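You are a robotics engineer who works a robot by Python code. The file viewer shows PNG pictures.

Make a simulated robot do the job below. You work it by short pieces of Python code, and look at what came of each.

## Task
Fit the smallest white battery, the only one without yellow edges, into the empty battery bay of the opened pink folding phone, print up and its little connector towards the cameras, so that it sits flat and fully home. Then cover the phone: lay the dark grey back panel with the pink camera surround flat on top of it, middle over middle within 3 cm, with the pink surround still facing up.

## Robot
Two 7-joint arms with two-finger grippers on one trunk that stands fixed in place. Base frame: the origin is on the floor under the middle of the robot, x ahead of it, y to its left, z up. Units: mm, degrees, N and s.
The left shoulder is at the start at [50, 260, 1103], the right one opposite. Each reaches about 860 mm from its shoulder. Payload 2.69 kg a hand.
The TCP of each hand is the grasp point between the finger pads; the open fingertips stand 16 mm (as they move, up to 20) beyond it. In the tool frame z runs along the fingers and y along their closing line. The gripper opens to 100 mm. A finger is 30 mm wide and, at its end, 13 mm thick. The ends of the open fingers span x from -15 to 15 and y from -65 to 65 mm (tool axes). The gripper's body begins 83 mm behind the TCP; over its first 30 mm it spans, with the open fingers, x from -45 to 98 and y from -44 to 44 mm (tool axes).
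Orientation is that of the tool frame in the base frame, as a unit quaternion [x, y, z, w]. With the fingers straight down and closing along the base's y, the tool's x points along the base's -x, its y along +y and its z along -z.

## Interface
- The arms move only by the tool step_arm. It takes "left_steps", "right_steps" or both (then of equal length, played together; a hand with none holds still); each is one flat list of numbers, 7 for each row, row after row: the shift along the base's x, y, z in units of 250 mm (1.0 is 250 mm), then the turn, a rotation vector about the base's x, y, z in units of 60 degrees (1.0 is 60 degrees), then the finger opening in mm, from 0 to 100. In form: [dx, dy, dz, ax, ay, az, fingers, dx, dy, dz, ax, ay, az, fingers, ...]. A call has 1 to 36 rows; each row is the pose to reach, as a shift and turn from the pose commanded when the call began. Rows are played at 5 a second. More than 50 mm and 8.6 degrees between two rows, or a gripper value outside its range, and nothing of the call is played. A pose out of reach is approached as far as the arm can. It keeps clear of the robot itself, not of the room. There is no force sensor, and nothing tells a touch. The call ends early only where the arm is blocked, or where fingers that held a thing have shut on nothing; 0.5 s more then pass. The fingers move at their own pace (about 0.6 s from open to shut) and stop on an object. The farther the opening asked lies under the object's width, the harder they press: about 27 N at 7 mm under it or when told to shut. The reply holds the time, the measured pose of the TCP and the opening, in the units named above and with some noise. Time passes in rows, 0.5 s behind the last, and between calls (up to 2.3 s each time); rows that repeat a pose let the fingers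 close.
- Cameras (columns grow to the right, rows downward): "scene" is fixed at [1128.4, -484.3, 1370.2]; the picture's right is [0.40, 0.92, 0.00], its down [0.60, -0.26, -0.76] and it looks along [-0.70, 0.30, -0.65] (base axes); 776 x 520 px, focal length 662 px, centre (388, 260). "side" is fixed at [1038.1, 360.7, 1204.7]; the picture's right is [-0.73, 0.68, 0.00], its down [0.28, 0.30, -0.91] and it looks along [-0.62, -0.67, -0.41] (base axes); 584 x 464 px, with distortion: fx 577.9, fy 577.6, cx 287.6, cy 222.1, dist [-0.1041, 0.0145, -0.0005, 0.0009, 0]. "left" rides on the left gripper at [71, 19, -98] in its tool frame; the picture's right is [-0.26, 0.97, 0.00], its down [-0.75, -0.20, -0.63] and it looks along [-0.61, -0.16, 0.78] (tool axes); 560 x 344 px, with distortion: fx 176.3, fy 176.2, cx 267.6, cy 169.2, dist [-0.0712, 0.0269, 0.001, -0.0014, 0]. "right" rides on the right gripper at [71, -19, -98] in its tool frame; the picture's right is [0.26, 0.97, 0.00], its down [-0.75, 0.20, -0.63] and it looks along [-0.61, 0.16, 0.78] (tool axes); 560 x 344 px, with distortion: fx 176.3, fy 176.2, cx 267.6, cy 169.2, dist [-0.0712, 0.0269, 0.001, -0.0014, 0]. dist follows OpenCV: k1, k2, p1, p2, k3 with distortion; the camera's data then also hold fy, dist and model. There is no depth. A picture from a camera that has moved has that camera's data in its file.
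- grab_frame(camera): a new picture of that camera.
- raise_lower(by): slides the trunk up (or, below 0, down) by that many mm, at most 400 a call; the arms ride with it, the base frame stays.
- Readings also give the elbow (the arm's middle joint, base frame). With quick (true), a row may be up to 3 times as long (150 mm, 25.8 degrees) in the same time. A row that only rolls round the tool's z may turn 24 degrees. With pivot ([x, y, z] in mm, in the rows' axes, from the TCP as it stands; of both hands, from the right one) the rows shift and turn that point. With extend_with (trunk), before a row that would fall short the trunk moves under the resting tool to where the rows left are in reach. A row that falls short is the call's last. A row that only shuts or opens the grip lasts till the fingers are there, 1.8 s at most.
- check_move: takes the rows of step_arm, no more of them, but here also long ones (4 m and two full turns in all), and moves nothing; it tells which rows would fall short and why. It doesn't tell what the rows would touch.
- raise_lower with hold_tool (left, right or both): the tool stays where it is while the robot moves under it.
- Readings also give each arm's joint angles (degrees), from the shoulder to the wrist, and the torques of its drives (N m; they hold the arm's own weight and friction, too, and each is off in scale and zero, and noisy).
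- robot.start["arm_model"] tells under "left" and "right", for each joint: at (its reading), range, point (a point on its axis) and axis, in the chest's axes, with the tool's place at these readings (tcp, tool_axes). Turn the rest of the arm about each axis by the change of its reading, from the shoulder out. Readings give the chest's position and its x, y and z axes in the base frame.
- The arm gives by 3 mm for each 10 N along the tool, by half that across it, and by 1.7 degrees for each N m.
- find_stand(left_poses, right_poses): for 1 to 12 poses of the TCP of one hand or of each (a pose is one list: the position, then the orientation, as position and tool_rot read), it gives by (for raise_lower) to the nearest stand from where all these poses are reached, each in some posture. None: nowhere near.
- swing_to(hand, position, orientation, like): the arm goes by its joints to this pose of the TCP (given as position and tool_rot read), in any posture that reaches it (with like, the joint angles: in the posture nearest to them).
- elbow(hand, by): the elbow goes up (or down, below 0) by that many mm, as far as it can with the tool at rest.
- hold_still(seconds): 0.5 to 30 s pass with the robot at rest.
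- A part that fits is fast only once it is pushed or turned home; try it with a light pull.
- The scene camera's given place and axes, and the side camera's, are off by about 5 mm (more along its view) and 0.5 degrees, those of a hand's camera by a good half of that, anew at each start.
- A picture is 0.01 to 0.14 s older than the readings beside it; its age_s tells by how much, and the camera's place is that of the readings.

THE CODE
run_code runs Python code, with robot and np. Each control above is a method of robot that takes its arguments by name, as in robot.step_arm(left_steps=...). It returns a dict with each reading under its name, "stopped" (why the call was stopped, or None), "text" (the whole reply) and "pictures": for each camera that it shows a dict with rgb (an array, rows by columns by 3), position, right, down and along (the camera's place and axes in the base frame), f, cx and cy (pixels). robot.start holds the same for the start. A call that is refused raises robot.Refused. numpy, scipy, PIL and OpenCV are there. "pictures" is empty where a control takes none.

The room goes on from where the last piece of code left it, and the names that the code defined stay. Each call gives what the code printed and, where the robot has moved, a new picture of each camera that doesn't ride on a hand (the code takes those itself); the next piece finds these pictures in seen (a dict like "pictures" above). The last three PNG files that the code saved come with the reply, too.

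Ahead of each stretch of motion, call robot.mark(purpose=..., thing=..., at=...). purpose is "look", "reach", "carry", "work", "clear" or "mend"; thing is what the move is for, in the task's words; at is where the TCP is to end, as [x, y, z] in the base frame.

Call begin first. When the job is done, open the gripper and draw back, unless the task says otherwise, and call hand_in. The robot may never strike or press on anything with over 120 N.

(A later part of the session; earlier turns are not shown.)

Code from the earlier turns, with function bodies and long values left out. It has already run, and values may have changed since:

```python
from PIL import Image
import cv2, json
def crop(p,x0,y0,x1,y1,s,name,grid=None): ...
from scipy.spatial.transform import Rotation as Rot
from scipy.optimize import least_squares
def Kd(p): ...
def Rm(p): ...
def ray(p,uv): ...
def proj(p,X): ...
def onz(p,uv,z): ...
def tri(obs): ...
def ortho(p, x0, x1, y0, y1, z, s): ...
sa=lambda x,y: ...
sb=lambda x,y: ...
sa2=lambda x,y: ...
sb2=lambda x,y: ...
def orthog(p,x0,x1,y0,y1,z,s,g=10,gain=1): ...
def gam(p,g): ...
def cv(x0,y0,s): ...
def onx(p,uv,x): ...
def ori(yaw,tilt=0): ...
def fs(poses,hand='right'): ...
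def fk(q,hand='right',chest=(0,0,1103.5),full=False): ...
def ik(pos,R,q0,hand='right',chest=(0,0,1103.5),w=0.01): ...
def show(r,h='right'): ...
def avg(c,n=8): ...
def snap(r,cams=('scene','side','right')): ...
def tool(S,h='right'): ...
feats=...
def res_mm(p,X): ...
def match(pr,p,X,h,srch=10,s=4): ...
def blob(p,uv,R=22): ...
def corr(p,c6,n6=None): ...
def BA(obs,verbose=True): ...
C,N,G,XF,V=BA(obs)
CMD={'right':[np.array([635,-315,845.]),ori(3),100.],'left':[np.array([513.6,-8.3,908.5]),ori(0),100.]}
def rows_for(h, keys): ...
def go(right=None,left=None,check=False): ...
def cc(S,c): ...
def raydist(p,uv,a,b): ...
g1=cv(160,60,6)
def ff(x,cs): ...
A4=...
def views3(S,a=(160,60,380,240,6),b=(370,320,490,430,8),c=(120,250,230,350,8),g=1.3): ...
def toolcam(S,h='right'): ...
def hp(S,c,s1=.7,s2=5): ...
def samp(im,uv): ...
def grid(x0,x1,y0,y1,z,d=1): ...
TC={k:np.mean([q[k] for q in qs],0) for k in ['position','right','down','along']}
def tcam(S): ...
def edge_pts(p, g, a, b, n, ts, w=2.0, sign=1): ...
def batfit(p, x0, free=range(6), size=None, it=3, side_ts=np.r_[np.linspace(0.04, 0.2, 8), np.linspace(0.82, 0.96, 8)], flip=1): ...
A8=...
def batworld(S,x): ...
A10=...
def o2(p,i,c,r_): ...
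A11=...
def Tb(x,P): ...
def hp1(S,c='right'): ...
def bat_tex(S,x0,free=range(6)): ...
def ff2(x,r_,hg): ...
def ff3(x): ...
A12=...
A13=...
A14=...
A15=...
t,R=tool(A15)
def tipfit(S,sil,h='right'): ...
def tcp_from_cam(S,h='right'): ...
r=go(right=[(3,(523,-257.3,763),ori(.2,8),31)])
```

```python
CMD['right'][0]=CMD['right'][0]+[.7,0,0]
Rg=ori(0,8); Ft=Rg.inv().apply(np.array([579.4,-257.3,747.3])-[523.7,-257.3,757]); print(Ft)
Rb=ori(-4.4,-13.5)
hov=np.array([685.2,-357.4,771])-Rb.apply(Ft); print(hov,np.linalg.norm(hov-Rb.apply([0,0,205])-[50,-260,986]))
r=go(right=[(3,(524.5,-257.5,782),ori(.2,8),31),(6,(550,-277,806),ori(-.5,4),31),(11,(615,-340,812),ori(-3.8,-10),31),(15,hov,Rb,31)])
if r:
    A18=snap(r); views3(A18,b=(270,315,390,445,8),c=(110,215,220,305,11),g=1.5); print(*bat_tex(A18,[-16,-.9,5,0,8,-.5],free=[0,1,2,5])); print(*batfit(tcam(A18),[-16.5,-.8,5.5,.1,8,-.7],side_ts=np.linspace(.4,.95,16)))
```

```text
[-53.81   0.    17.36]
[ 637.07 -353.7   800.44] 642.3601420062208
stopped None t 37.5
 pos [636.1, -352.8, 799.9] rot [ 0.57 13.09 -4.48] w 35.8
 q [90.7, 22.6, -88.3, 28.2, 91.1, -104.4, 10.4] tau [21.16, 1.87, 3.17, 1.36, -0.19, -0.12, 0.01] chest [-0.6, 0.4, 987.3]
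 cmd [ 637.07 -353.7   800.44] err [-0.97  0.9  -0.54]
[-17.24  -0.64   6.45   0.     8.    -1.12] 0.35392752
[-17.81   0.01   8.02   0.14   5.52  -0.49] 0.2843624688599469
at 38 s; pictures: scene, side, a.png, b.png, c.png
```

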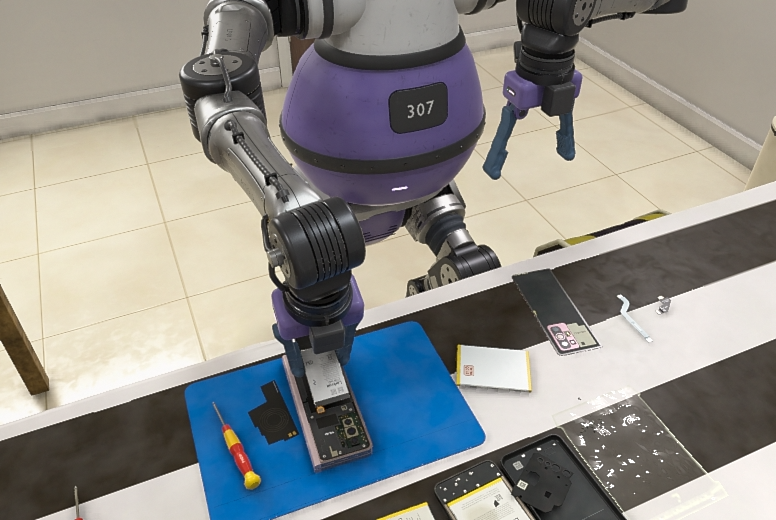

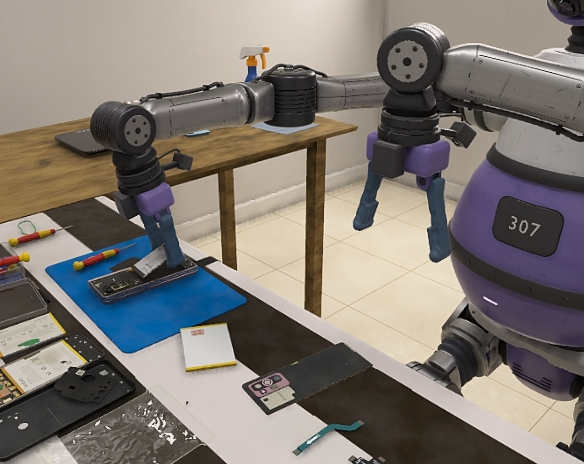

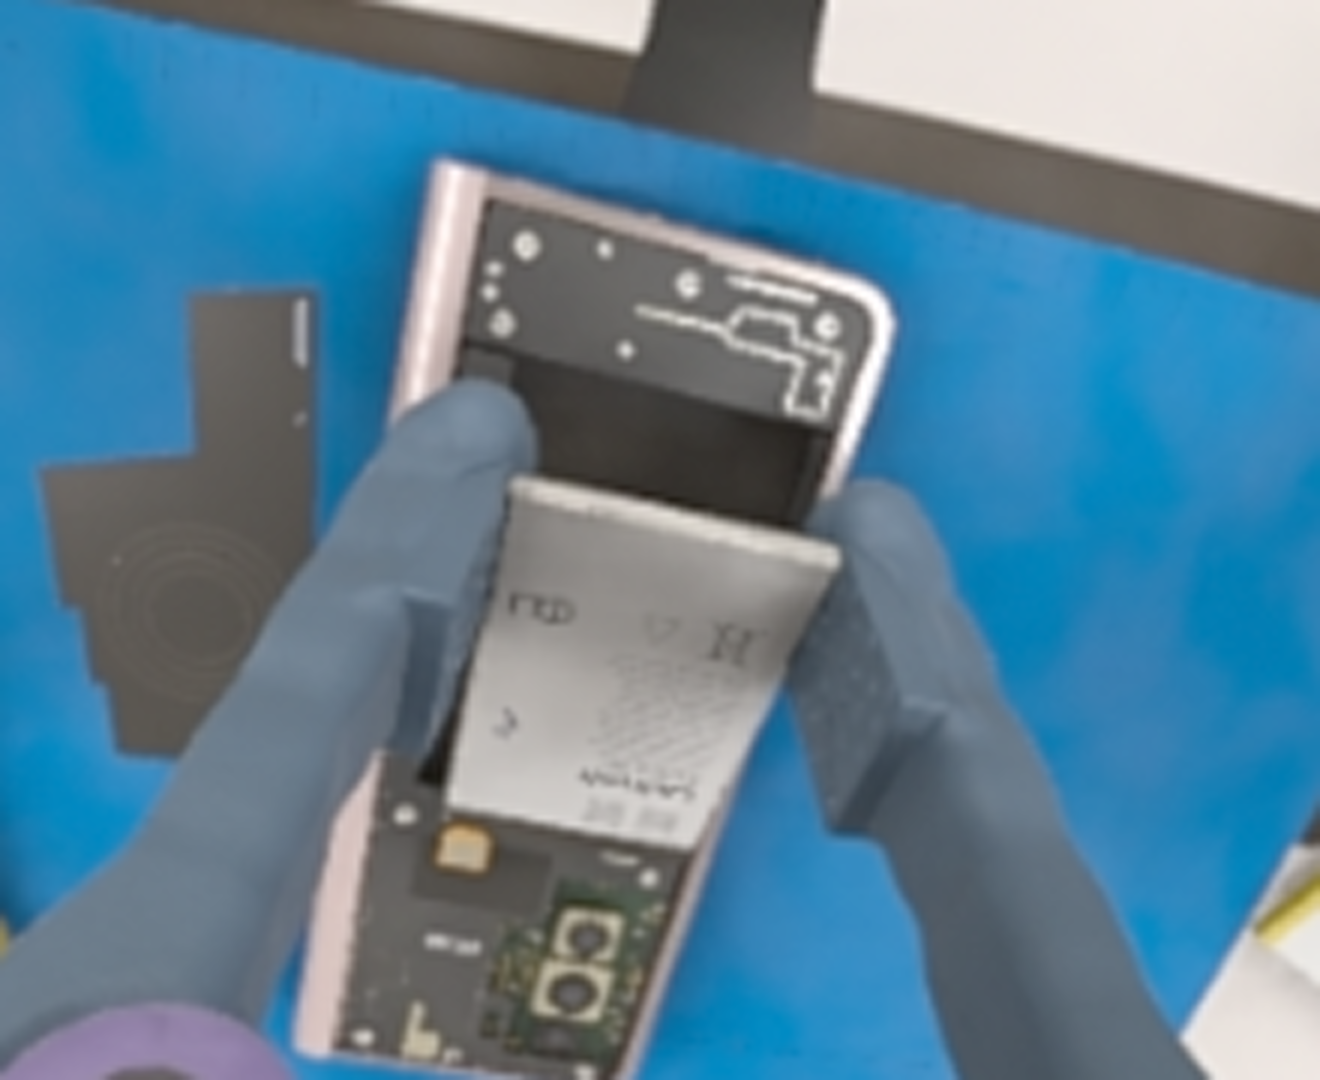

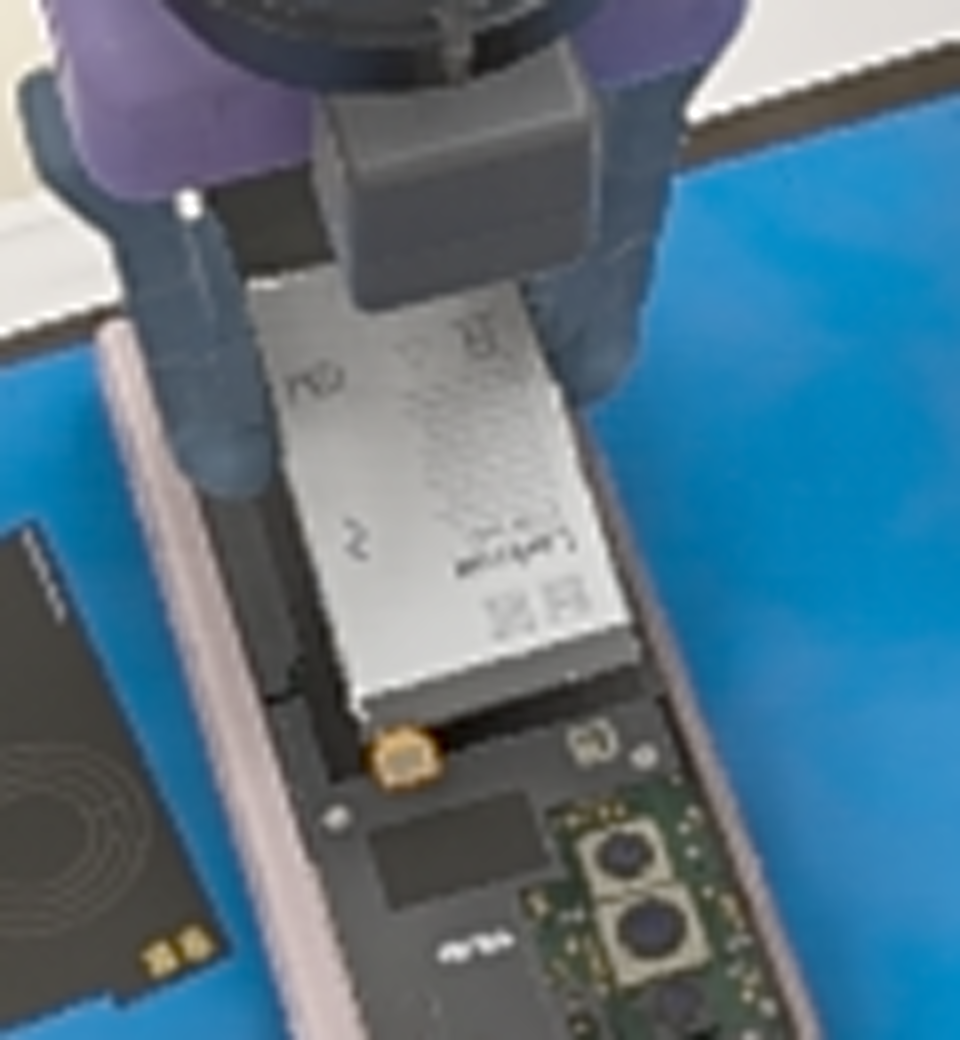

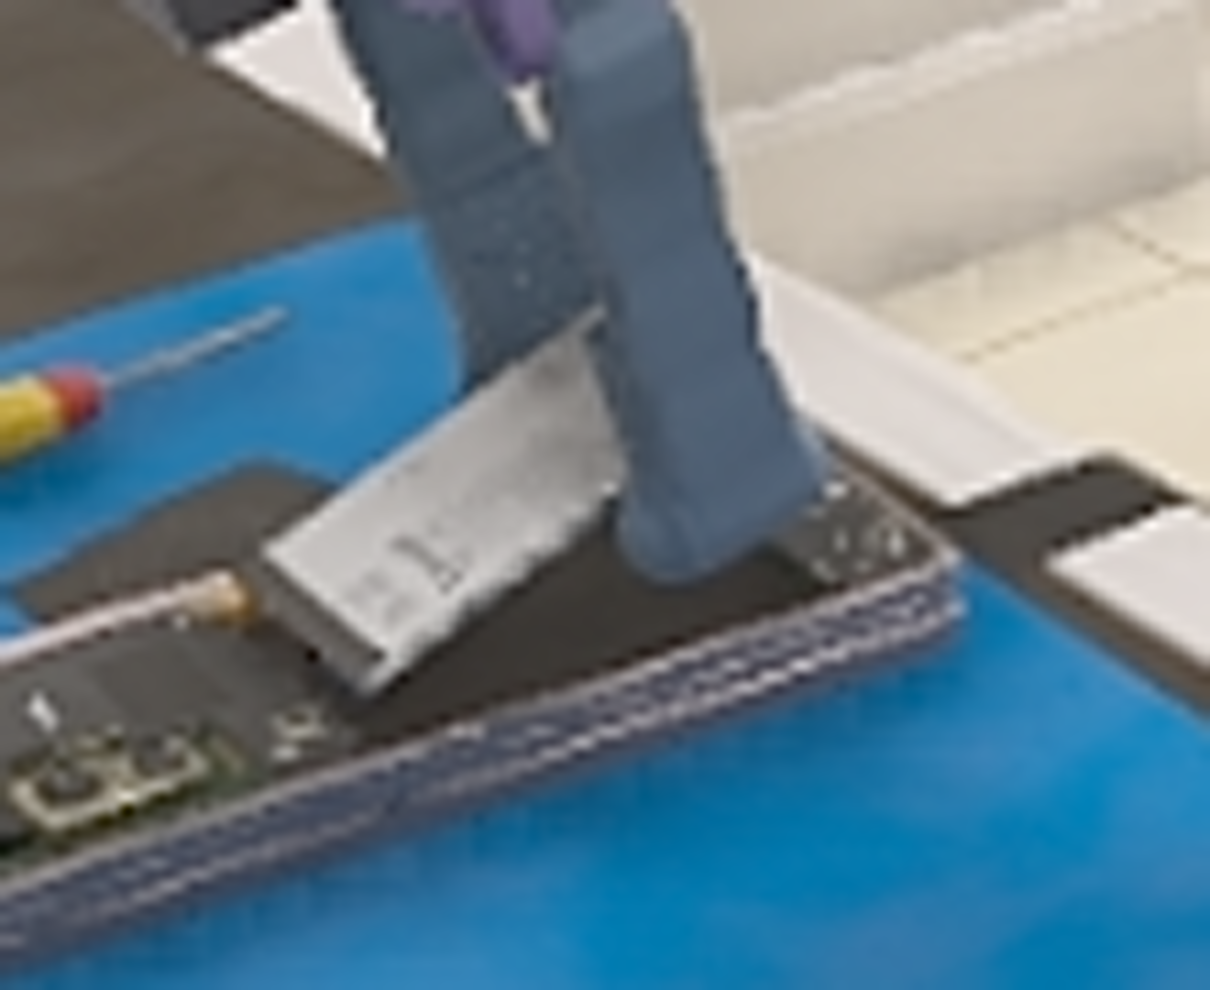

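```python
def pnp(S,keys,verbose=True):
    p=cc(S,'right'); x=np.zeros(6)
    for it in range(2):
        q=corr(p,np.zeros(6),x); O=[]
        for k in keys:
            uv,sc,d=match(V['r2'] if k not in('s4','c3') else V['r1'],q,XF[k],min(feats[k][3],9),4)
            if sc>.85: O.append((k,uv))
        f=lambda x:np.r_[(proj(corr(p,np.zeros(6),x),np.array([XF[k] for k,_ in O]))-np.array([u for _,u in O])).ravel()/.25,x/[2,2,2,.2,.2,.2]]
        s=least_squares(f,x,loss='soft_l1'); x=s.x
    if verbose: print([k for k,_ in O],x,np.std(s.fun[:-6])*.25)
    return corr(p,np.zeros(6),x)
PK=['s1','s2','s3','s4','qr','lab','cam','L','c1','c2','c4','m1','m2','y1']
p18=pnp(A18,PK); p8=pnp(A8,PK)
O_=np.array([652.5,-355,0]); Rp=Rot.from_euler('z',-4.3,degrees=True)
def inframe(p,O=O_,R=Rp):
    q=dict(p); q['position']=R.inv().apply(p['position']-O)
    for k in ['right','down','along']: q[k]=R.inv().apply(p[k])
    return q
Image.fromarray(np.hstack([orthog(inframe(p),-65,55,-38,32,764,7,g=10,gain=2) for p in [p18,p8,cc(A18,'scene')]])).save('a.png')
k1=cv(270,315,8); k2=cv(110,215,11)
ps=[inframe(p) for p in [cc(A18,'scene'),cc(A18,'side'),p18]]
for n,a,b,c in [('white far -y',(352,697),(264,549),(447,806)),('white far +y',(631,621),(388,657),(693,850)),('near -y',(248,284),(603,308),(514,492)),('bin',(477,337),None,(733,643)),('S',(356,541),(403,484),(506,721)),('text',(518,555),(425,560),(637,784)),('conn',(404,760),(222,594),(464,848)),('near +y',None,None,None)]:
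    o=[(p,g(*u)) for p,g,u in zip(ps,[k1,k2,g1],[a,b,c]) if u]
    if len(o)>1: print(n,*tri(o))
```

```text
['s1', 's2', 's3', 'lab', 'cam', 'L', 'c1', 'c2', 'c4', 'm1', 'y1'] [-0.12 -0.21 -1.15  0.02  0.    0.05] 0.1578907543552223
['s4', 'qr', 'lab', 'cam', 'L', 'm1', 'm2', 'y1'] [ 0.31  0.86 -0.85 -0.16  0.01  0.09] 0.27456121515703874
white far -y [ 30.21 -19.04 774.71] [array([ 0.6, -0.1]), array([-0.3, -0.2]), array([-0.2, -0.6])]
white far +y [ 30.21  20.64 774.77] [array([ 0.1, -0. ]), array([-0.3, -0.1]), array([ 0.2, -0.4])]
near -y [-27.2  -18.63 796.21] [array([0.1, 1.4]), array([ 0.7, -0.8]), array([0.2, 0.4])]
bin [-13.03  11.46 791.51] [array([ 0.3, -0.1]), array([-0.5, -0.1])]
S [ 10.01 -13.14 781.32] [array([0.3, 0.6]), array([ 0.1, -0.4]), array([ 0.1, -0.3])]
text [ 17.44   7.83 779.69] [array([-0.1, -0.1]), array([-0.1,  0.1]), array([0.1, 0. ])]
conn [ 39.6  -14.77 771.81] [array([ 0.1, -0.8]), array([-0.7,  0.2]), array([ 0.1, -0.6])]
at 38 s; pictures: a.png
```

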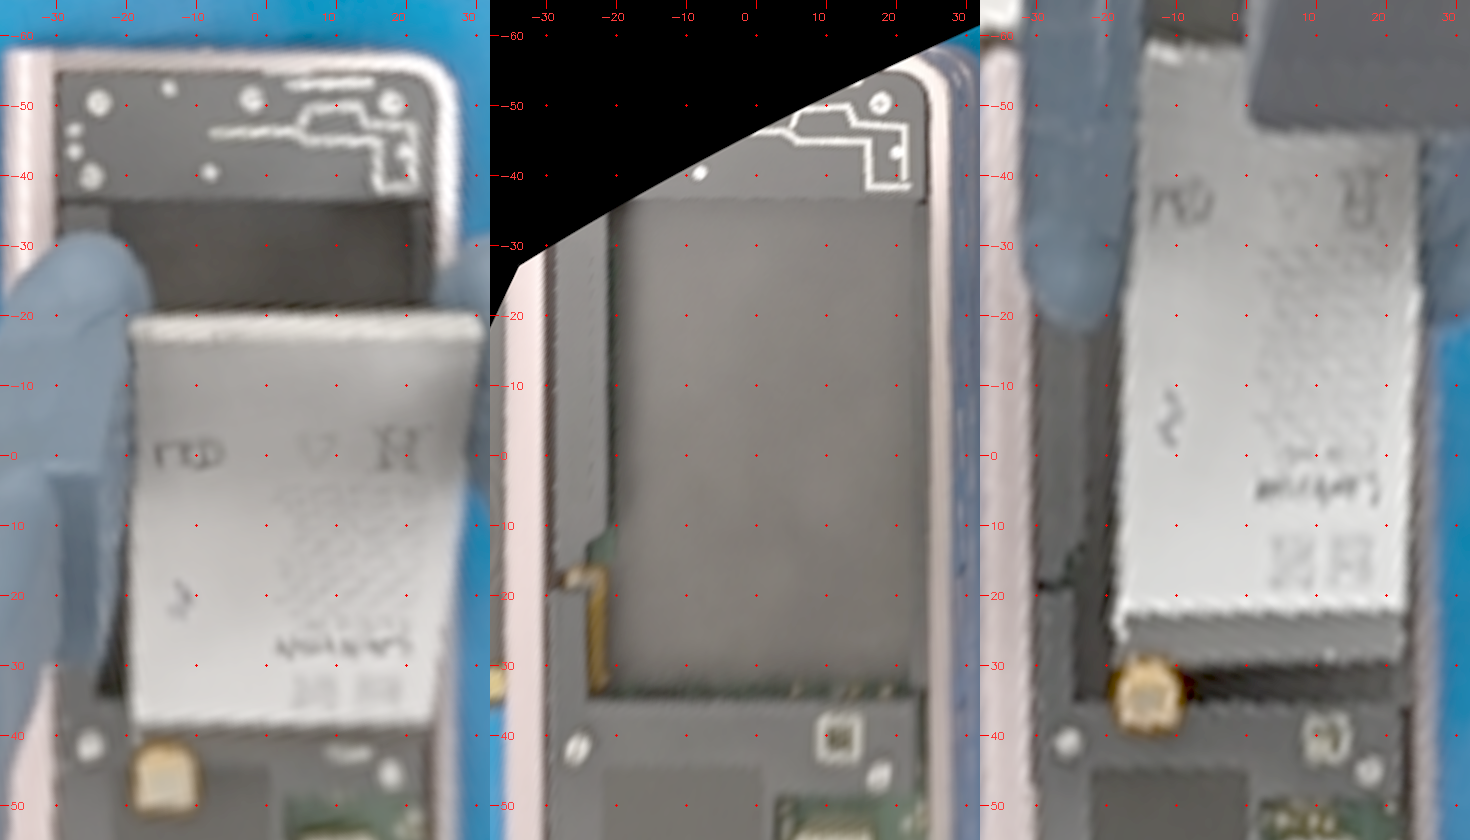

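```python
p0=CMD['right'][0].copy(); d=Rp.apply([-.9,-.8,0])
r=go(right=[(2,p0+d+[0,0,-3],Rb,31),(5,p0+d+[0,0,-8.3],Rb,31)])
if r:
    A19=snap(r); views3(A19,b=(270,315,390,445,8),c=(110,215,220,305,11),g=1.6); print(*batfit(tcam(A19),[-16.5,-.8,5.5,.1,8,-.7],side_ts=np.linspace(.4,.95,16)))
    p19=pnp(A19,PK); print(inframe(p19)['position']-inframe(p18)['position'])
```

```text
stopped None t 38.6
 pos [636.2, -355.0, 792.1] rot [ 0.69 12.98 -4.59] w 35.8
 q [90.0, 22.9, -88.1, 28.5, 90.8, -103.7, 10.5] tau [20.22, 1.01, 3.36, 1.02, -0.11, -0.14, -0.05] chest [-0.8, 0.4, 987.3]
 cmd [ 636.12 -354.43  792.14] err [ 0.08 -0.57 -0.04]
[-17.85  -0.14   8.05   0.63   5.47  -0.07] 0.28798489405215083
['s1', 's2', 's3', 'qr', 'lab', 'cam', 'c1', 'c2', 'c4', 'm1', 'y1'] [ 0.61 -0.52 -0.72 -0.06 -0.02 -0.06] 0.1506049899501148
[-0.42 -1.95 -7.17]
at 39 s; pictures: scene, side, a.png, b.png, c.png
```

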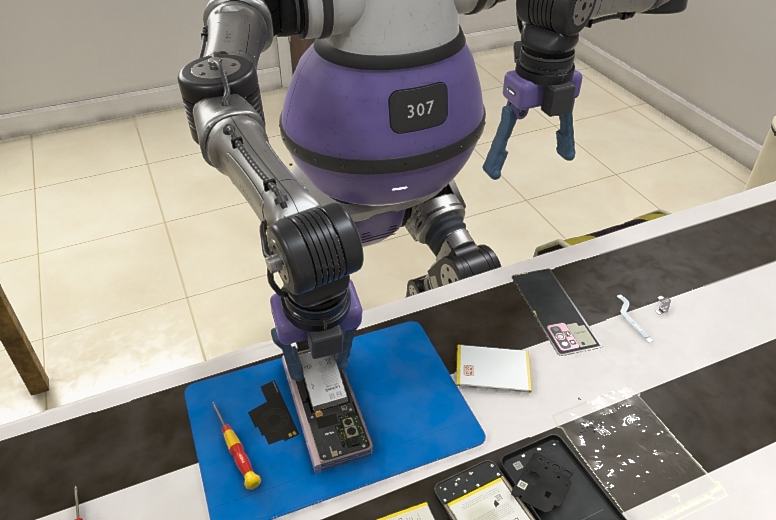

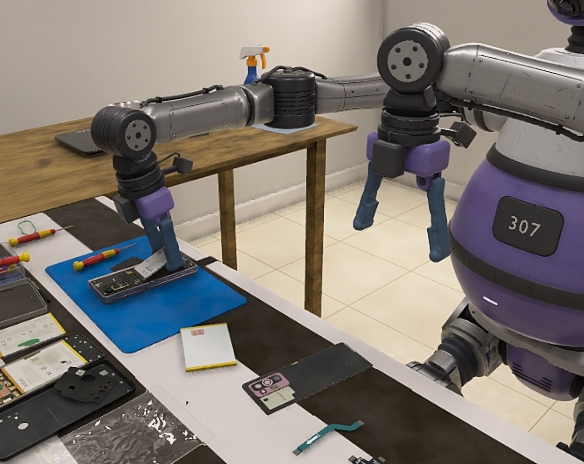

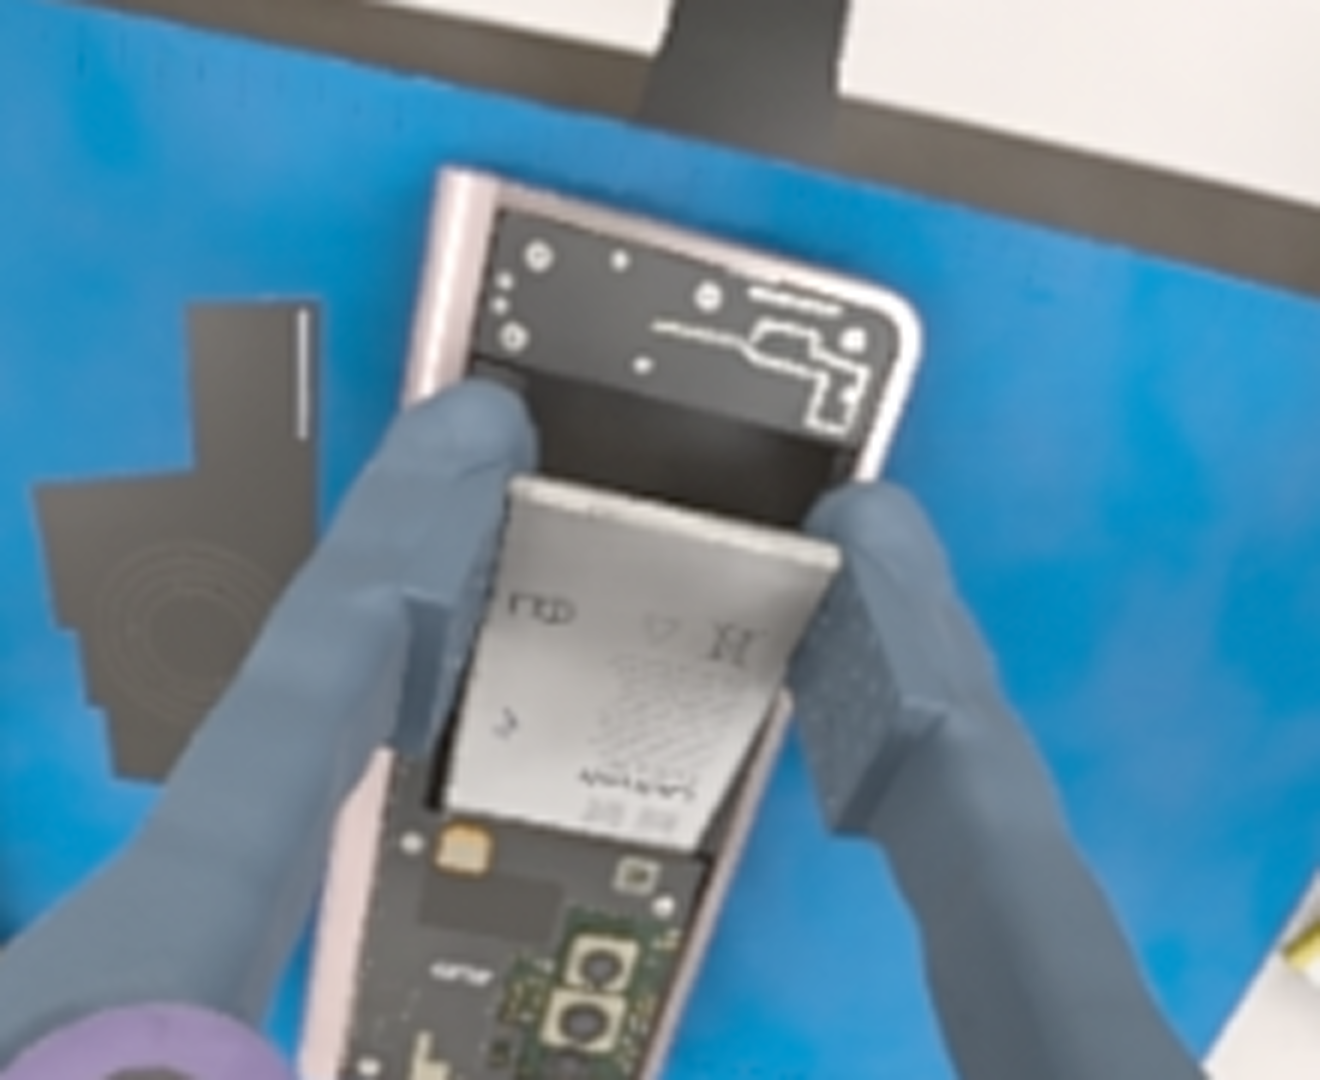

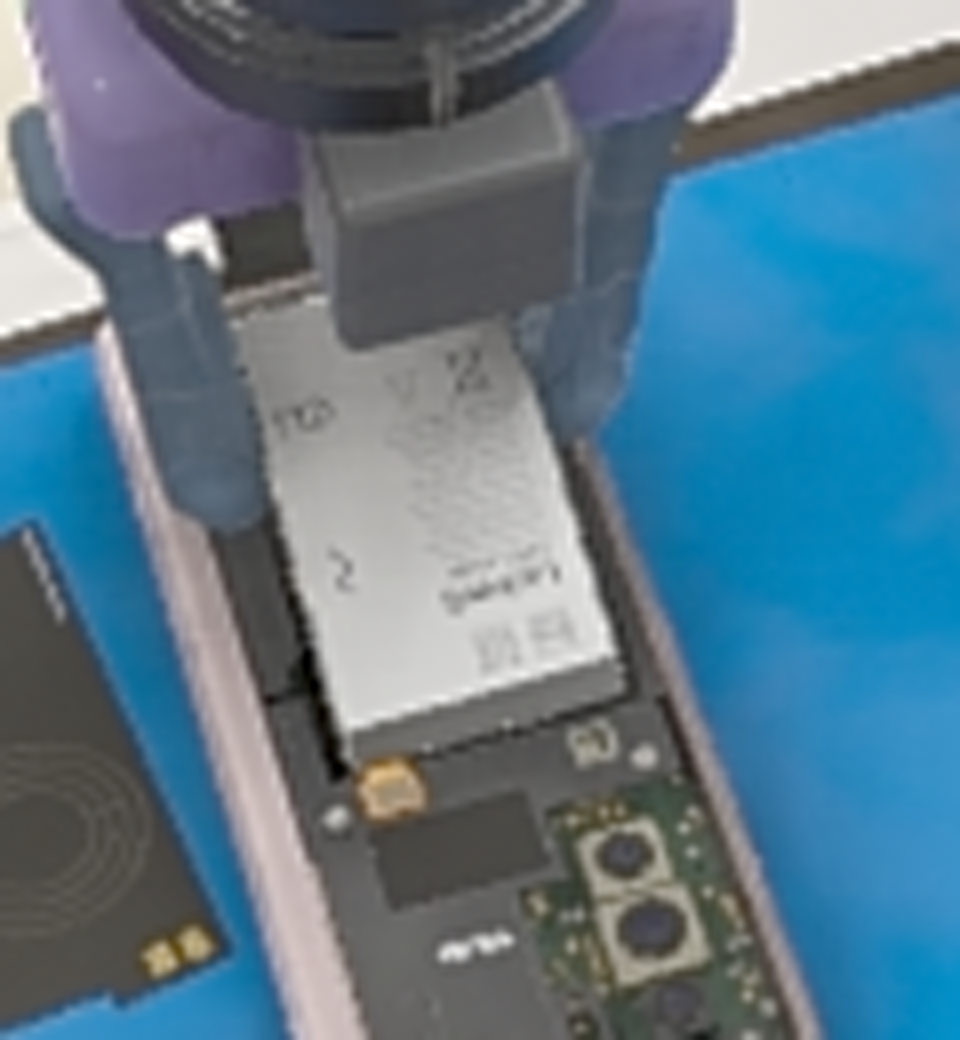

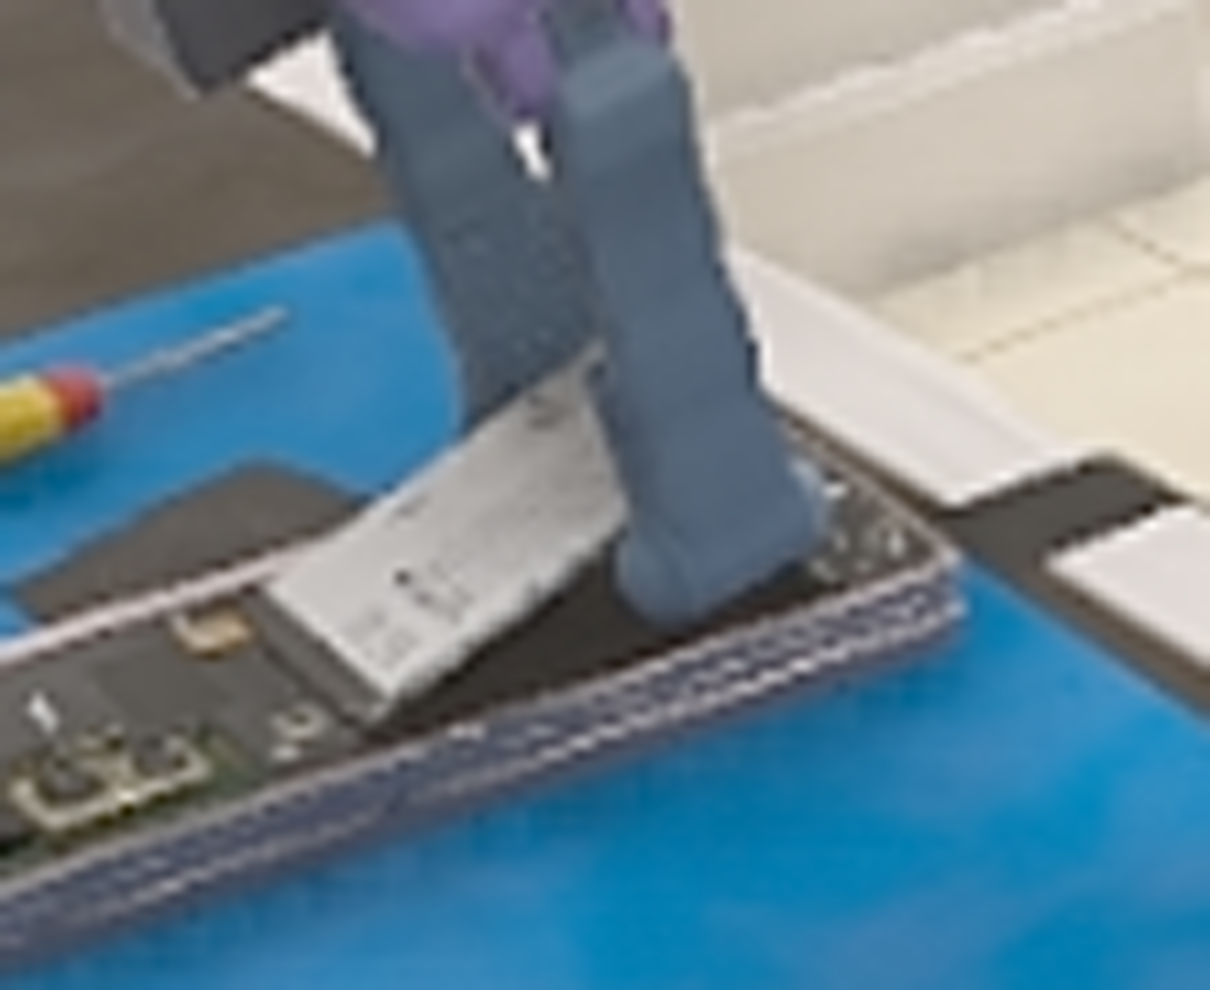

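```python
ps=[inframe(p) for p in [cc(A19,'scene'),cc(A19,'side'),p19]]
for n,a,b,c in [('white far -y',(340,733),(265,582),(447,806)),('white far +y',(618,656),(389,694),(693,850)),('near -y',(235,320),(603,345),(514,492)),('bin',(465,373),None,(733,643)),('S',(343,574),(408,510),(506,721)),('text',(503,588),(422,592),(637,784)),('conn',(391,791),(218,630),(464,848))]:
    o=[(p,g(*u)) for p,g,u in zip(ps,[k1,k2,g1],[a,b,c]) if u]
    print(n,*tri(o))
p14=pnp(A14,PK)
def stretch(im,lo=20,hi=110): return np.clip((im.astype(float)-lo)*255/(hi-lo),0,255).astype(np.uint8)
Image.fromarray(np.hstack([stretch(orthog(inframe(p),-50,45,-33,30,764,7,g=10)) for p in [V['r2'],p14,V['scene']]])).save('a.png')
```

```text
white far -y [ 30.01 -21.26 767.97] [array([ 0.5, -0.4]), array([-0.4,  0. ]), array([-0.3, -0.5])]
white far +y [ 30.01  18.51 767.81] [array([ 0. , -0.2]), array([-0.4, -0. ]), array([ 0.3, -0.4])]
near -y [-27.51 -20.87 789.17] [array([0.3, 1.3]), array([ 0.7, -0.7]), array([-0. ,  0.2])]
bin [-13.16   9.34 784.37] [array([ 0.3, -0.2]), array([-0.6, -0.1])]
S [  9.31 -15.39 775.28] [array([ 0.2, -0.1]), array([-0.2, -0. ]), array([-0. , -0.3])]
text [ 17.21   5.39 773.29] [array([-0.1, -0.3]), array([0. , 0.2]), array([-0.2,  0.2])]
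conn [ 39.53 -17.01 765.16] [array([ 0.2, -0.5]), array([-0.4,  0.1]), array([-0.1, -0.3])]
['s1', 's3', 'qr', 'cam', 'c1', 'c2', 'c4', 'm1', 'm2', 'y1'] [ 0.95 -0.4  -2.69 -0.04  0.13  0.22] 0.13022694972962615
at 39 s; pictures: a.png
```

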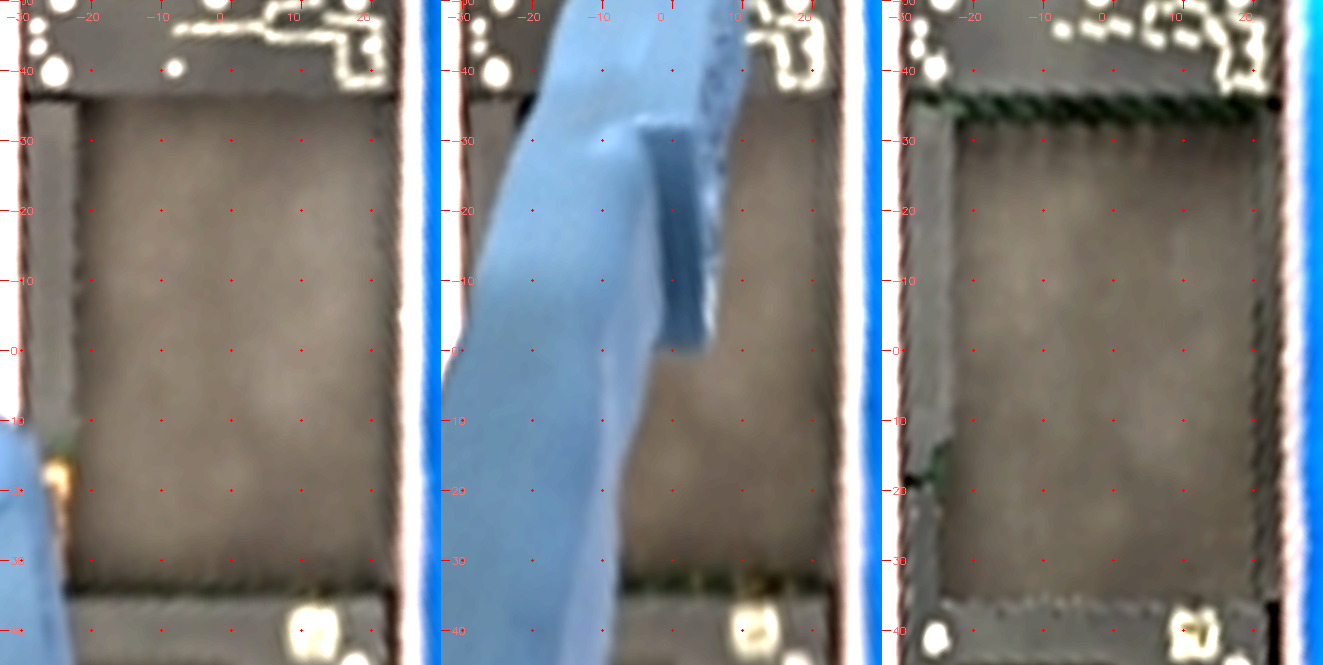

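```python
p0=CMD['right'][0].copy(); p1=p0+Rp.apply([-.3,1.6,-1.0])
r=go(right=[(2,p1,Rb,31),(3,p1,Rb,31),(4,p1,Rb,43.5)])
if r:
    A20=snap(r); views3(A20,b=(270,315,390,445,8),c=(110,215,220,305,11),g=1.6)
    p20=pnp(A20,PK); print(inframe(p20)['position']-inframe(p19)['position'])
```

```text
stopped None t 39.7
 pos [635.2, -353.8, 789.7] rot [ 0.69 13.33 -4.25] w 43.7
 q [89.8, 22.3, -88.2, 27.4, 90.7, -103.9, 9.7] tau [20.79, 0.98, 3.65, 1.14, -0.06, -0.31, -0.07] chest [-0.7, 0.4, 987.2]
 cmd [ 635.94 -352.81  791.14] err [-0.74 -0.99 -1.44]
['s1', 's2', 's3', 'qr', 'lab', 'cam', 'L', 'c1', 'c2', 'c4', 'm1', 'y1'] [ 0.22 -0.3  -1.69  0.02 -0.04  0.  ] 0.20687891835263172
[ 0.96  0.99 -2.26]
at 40 s; pictures: scene, side, a.png, b.png, c.png
```

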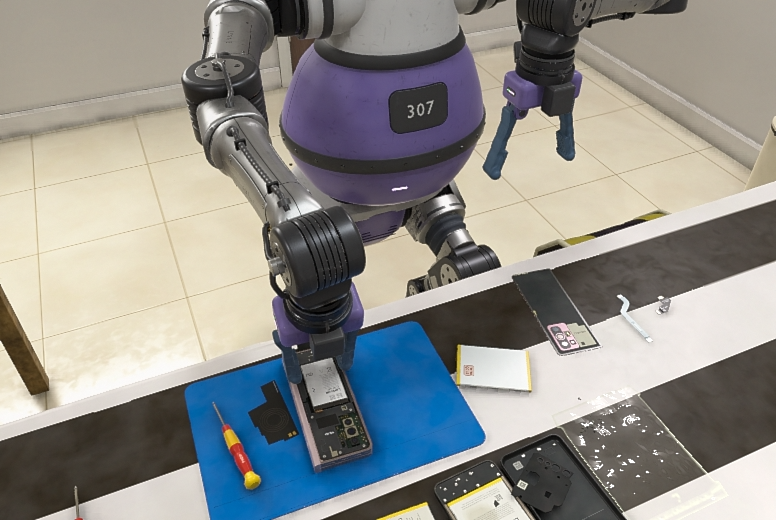

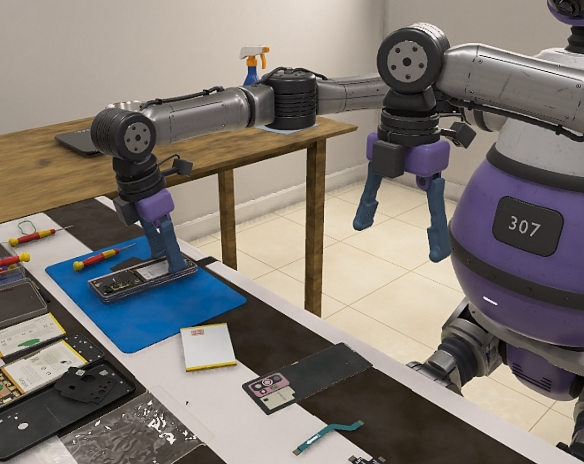

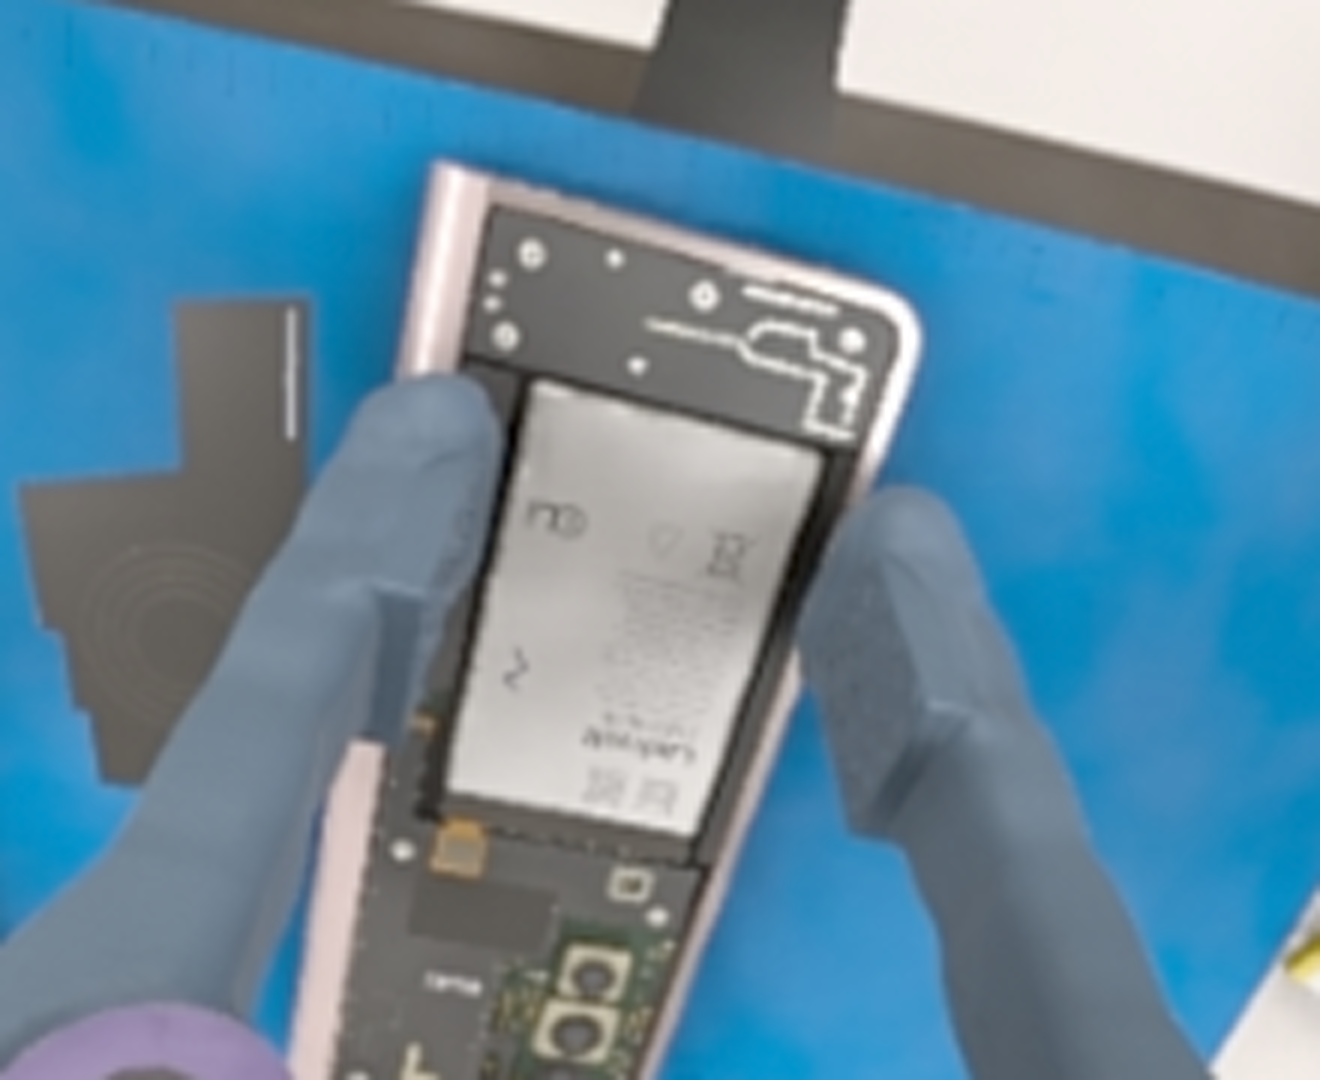

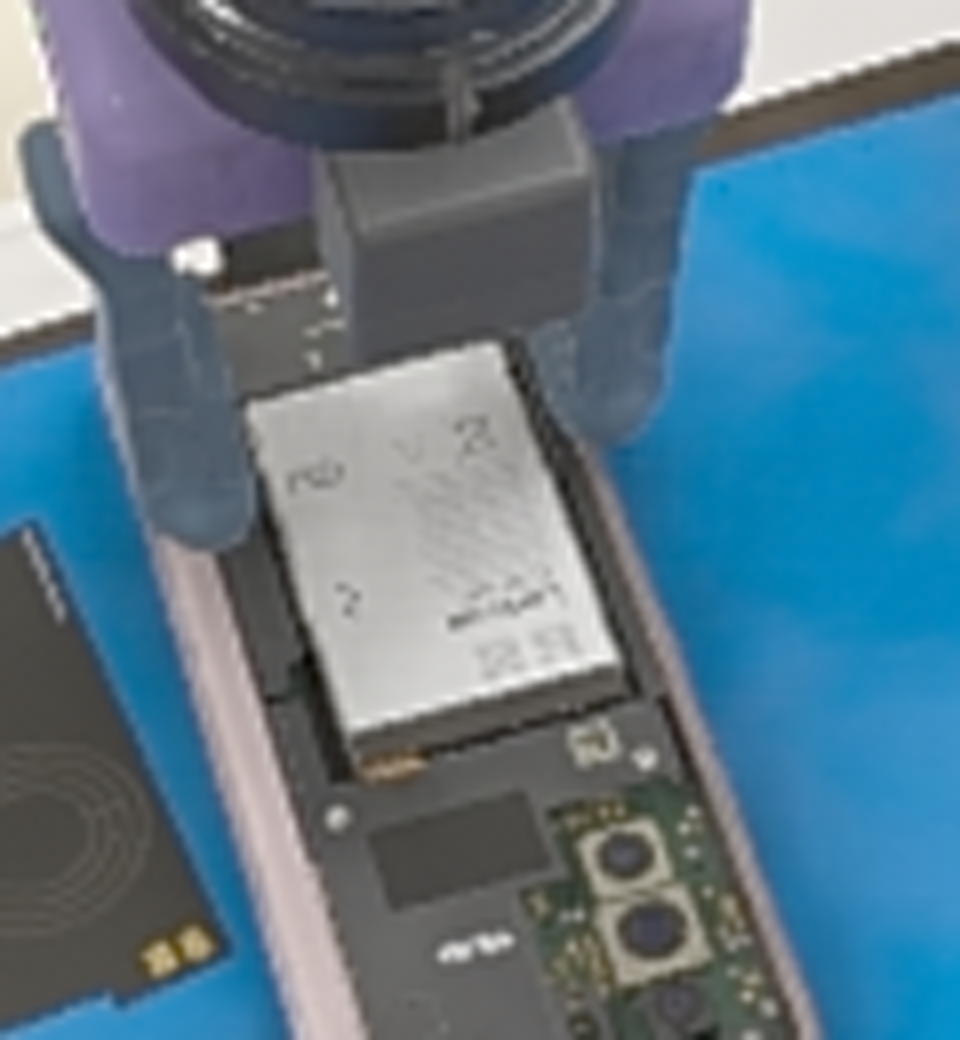

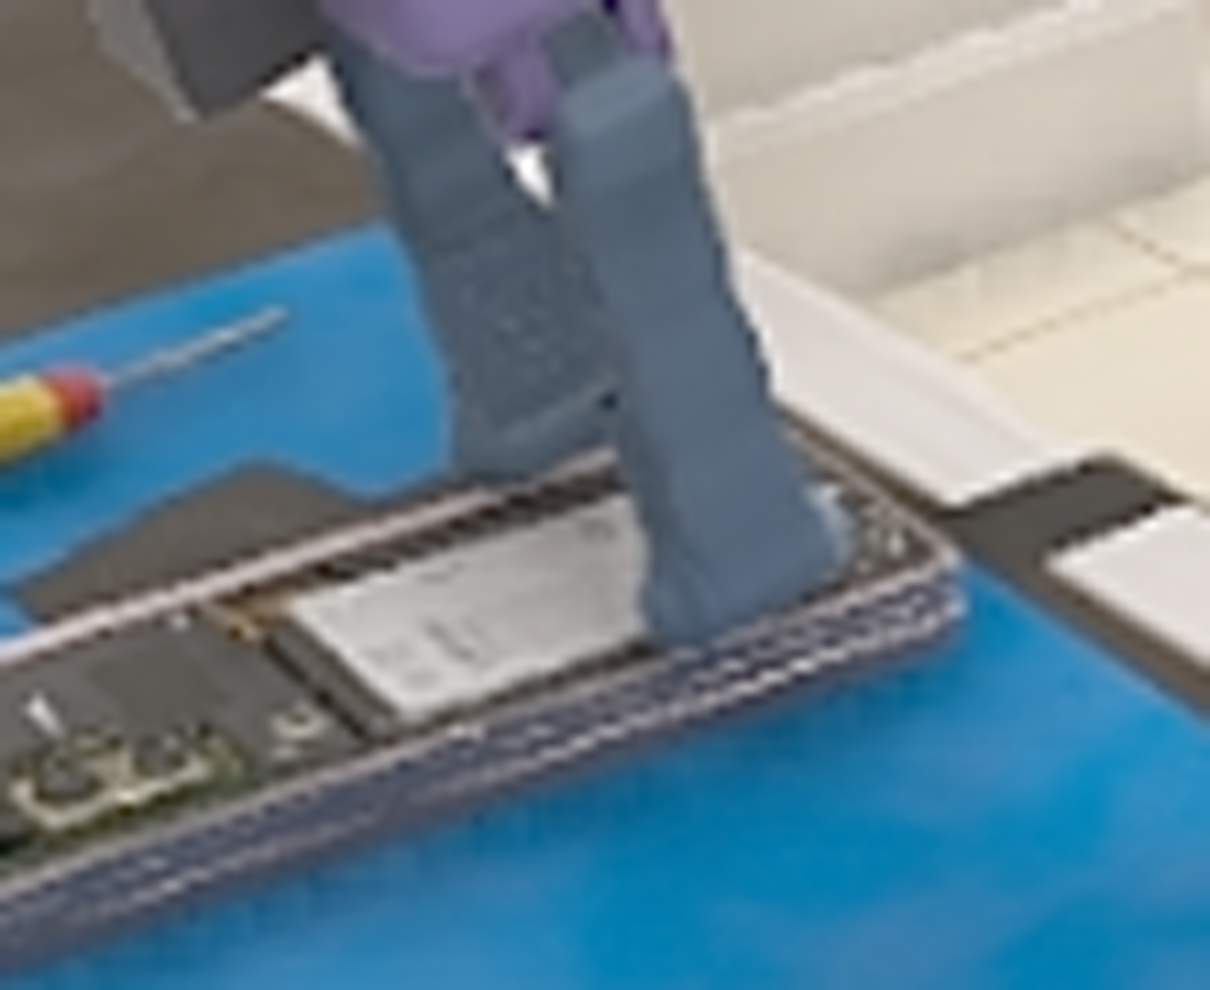

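```python
ps=[inframe(p) for p in [cc(A20,'scene'),cc(A20,'side'),p20]]
for n,a,b,c in [('white far -y',(346,735),(290,603),(447,792)),('white far +y',(620,660),(413,714),(694,836)),('near -y',(249,405),None,(530,381)),('near +y',(500,340),None,(823,454)),('bin',(474,438),None,(728,555)),('S',(349,600),None,(516,668)),('text',(507,608),(443,630),(639,744)),('eu',(316,479),(597,529),(556,518))]:
    o=[(p,g(*u)) for p,g,u in zip(ps,[k1,k2,g1],[a,b,c]) if u]
    print(n,*tri(o))
Image.fromarray(np.hstack([orthog(p,-60,55,-36,32,763.8,7,g=10,gain=1.7) for p in ps])).save('a.png')
```

```text
white far -y [ 27.79 -20.18 764.43] [array([ 0.4, -0.5]), array([-0.8, -0.1]), array([ 0.2, -1. ])]
white far +y [ 27.77  19.37 764.18] [array([ 0.1, -0.4]), array([-0.7,  0. ]), array([ 0.4, -0.7])]
near -y [-34.89 -20.16 764.03] [array([-0.6,  0.1]), array([0.8, 0.3])]
near +y [-35.02  19.21 763.8 ] [array([ 0., -0.]), array([-0., -0.])]
bin [-18.03  10.66 763.78] [array([ 0.2, -0.1]), array([-0.3, -0.1])]
S [  5.61 -14.37 764.54] [array([ 0.1, -0. ]), array([-0.2, -0.1])]
text [ 14.44   5.91 765.79] [array([-0.5, -0.6]), array([0.4, 0.6]), array([-0.5,  1.1])]
eu [-18.17 -13.36 763.84] [array([ 0.1, -0.1]), array([-0.4, -0. ]), array([ 0.3, -0.6])]
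at 40 s; pictures: a.png
```

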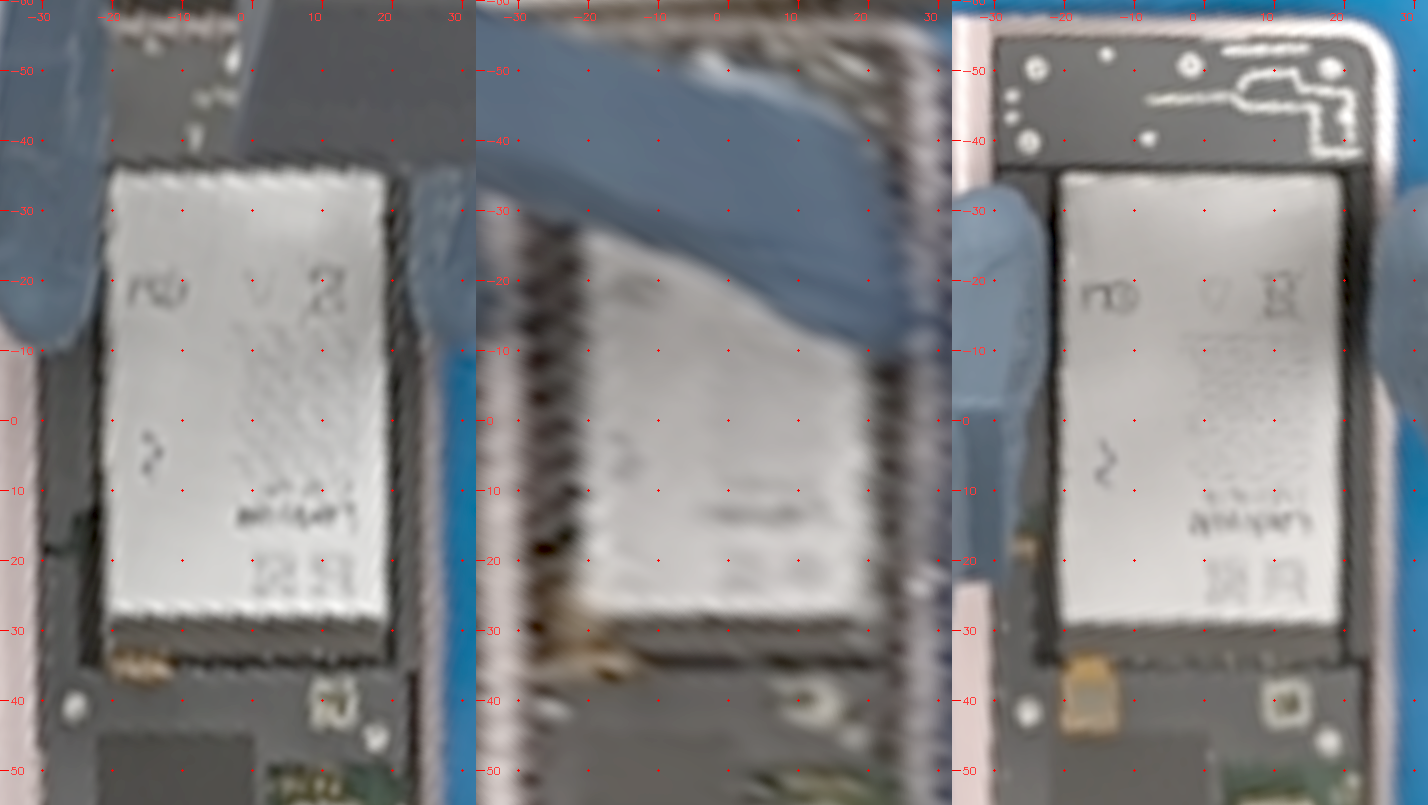

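```python
def tile(p,X,h,s,g=1.5):
    u,v=np.round(proj(p,X)).astype(int); return cv2.resize(gam(p,g)[v-h:v+h,u-h:u+h],(s,s),interpolation=cv2.INTER_CUBIC)
Xc=O_+Rp.apply([38,-16,766])
r1_=[tile(cc(A20,'scene'),Xc,14,400),tile(cc(A20,'side'),Xc,14,400),tile(p20,Xc,14,400)]
r2_=[tile(cc(A19,'scene'),Xc,14,400),tile(cc(A19,'side'),Xc,14,400),tile(p19,Xc,14,400)]
X0=np.array([735,-255,753.])
r3_=[tile(cc(A4,c),X0,14,400) for c in ['scene','side','right']]
Image.fromarray(np.vstack([np.hstack(x) for x in [r1_,r2_,r3_]])).save('a.png')
```

```text
at 40 s; pictures: a.png
```

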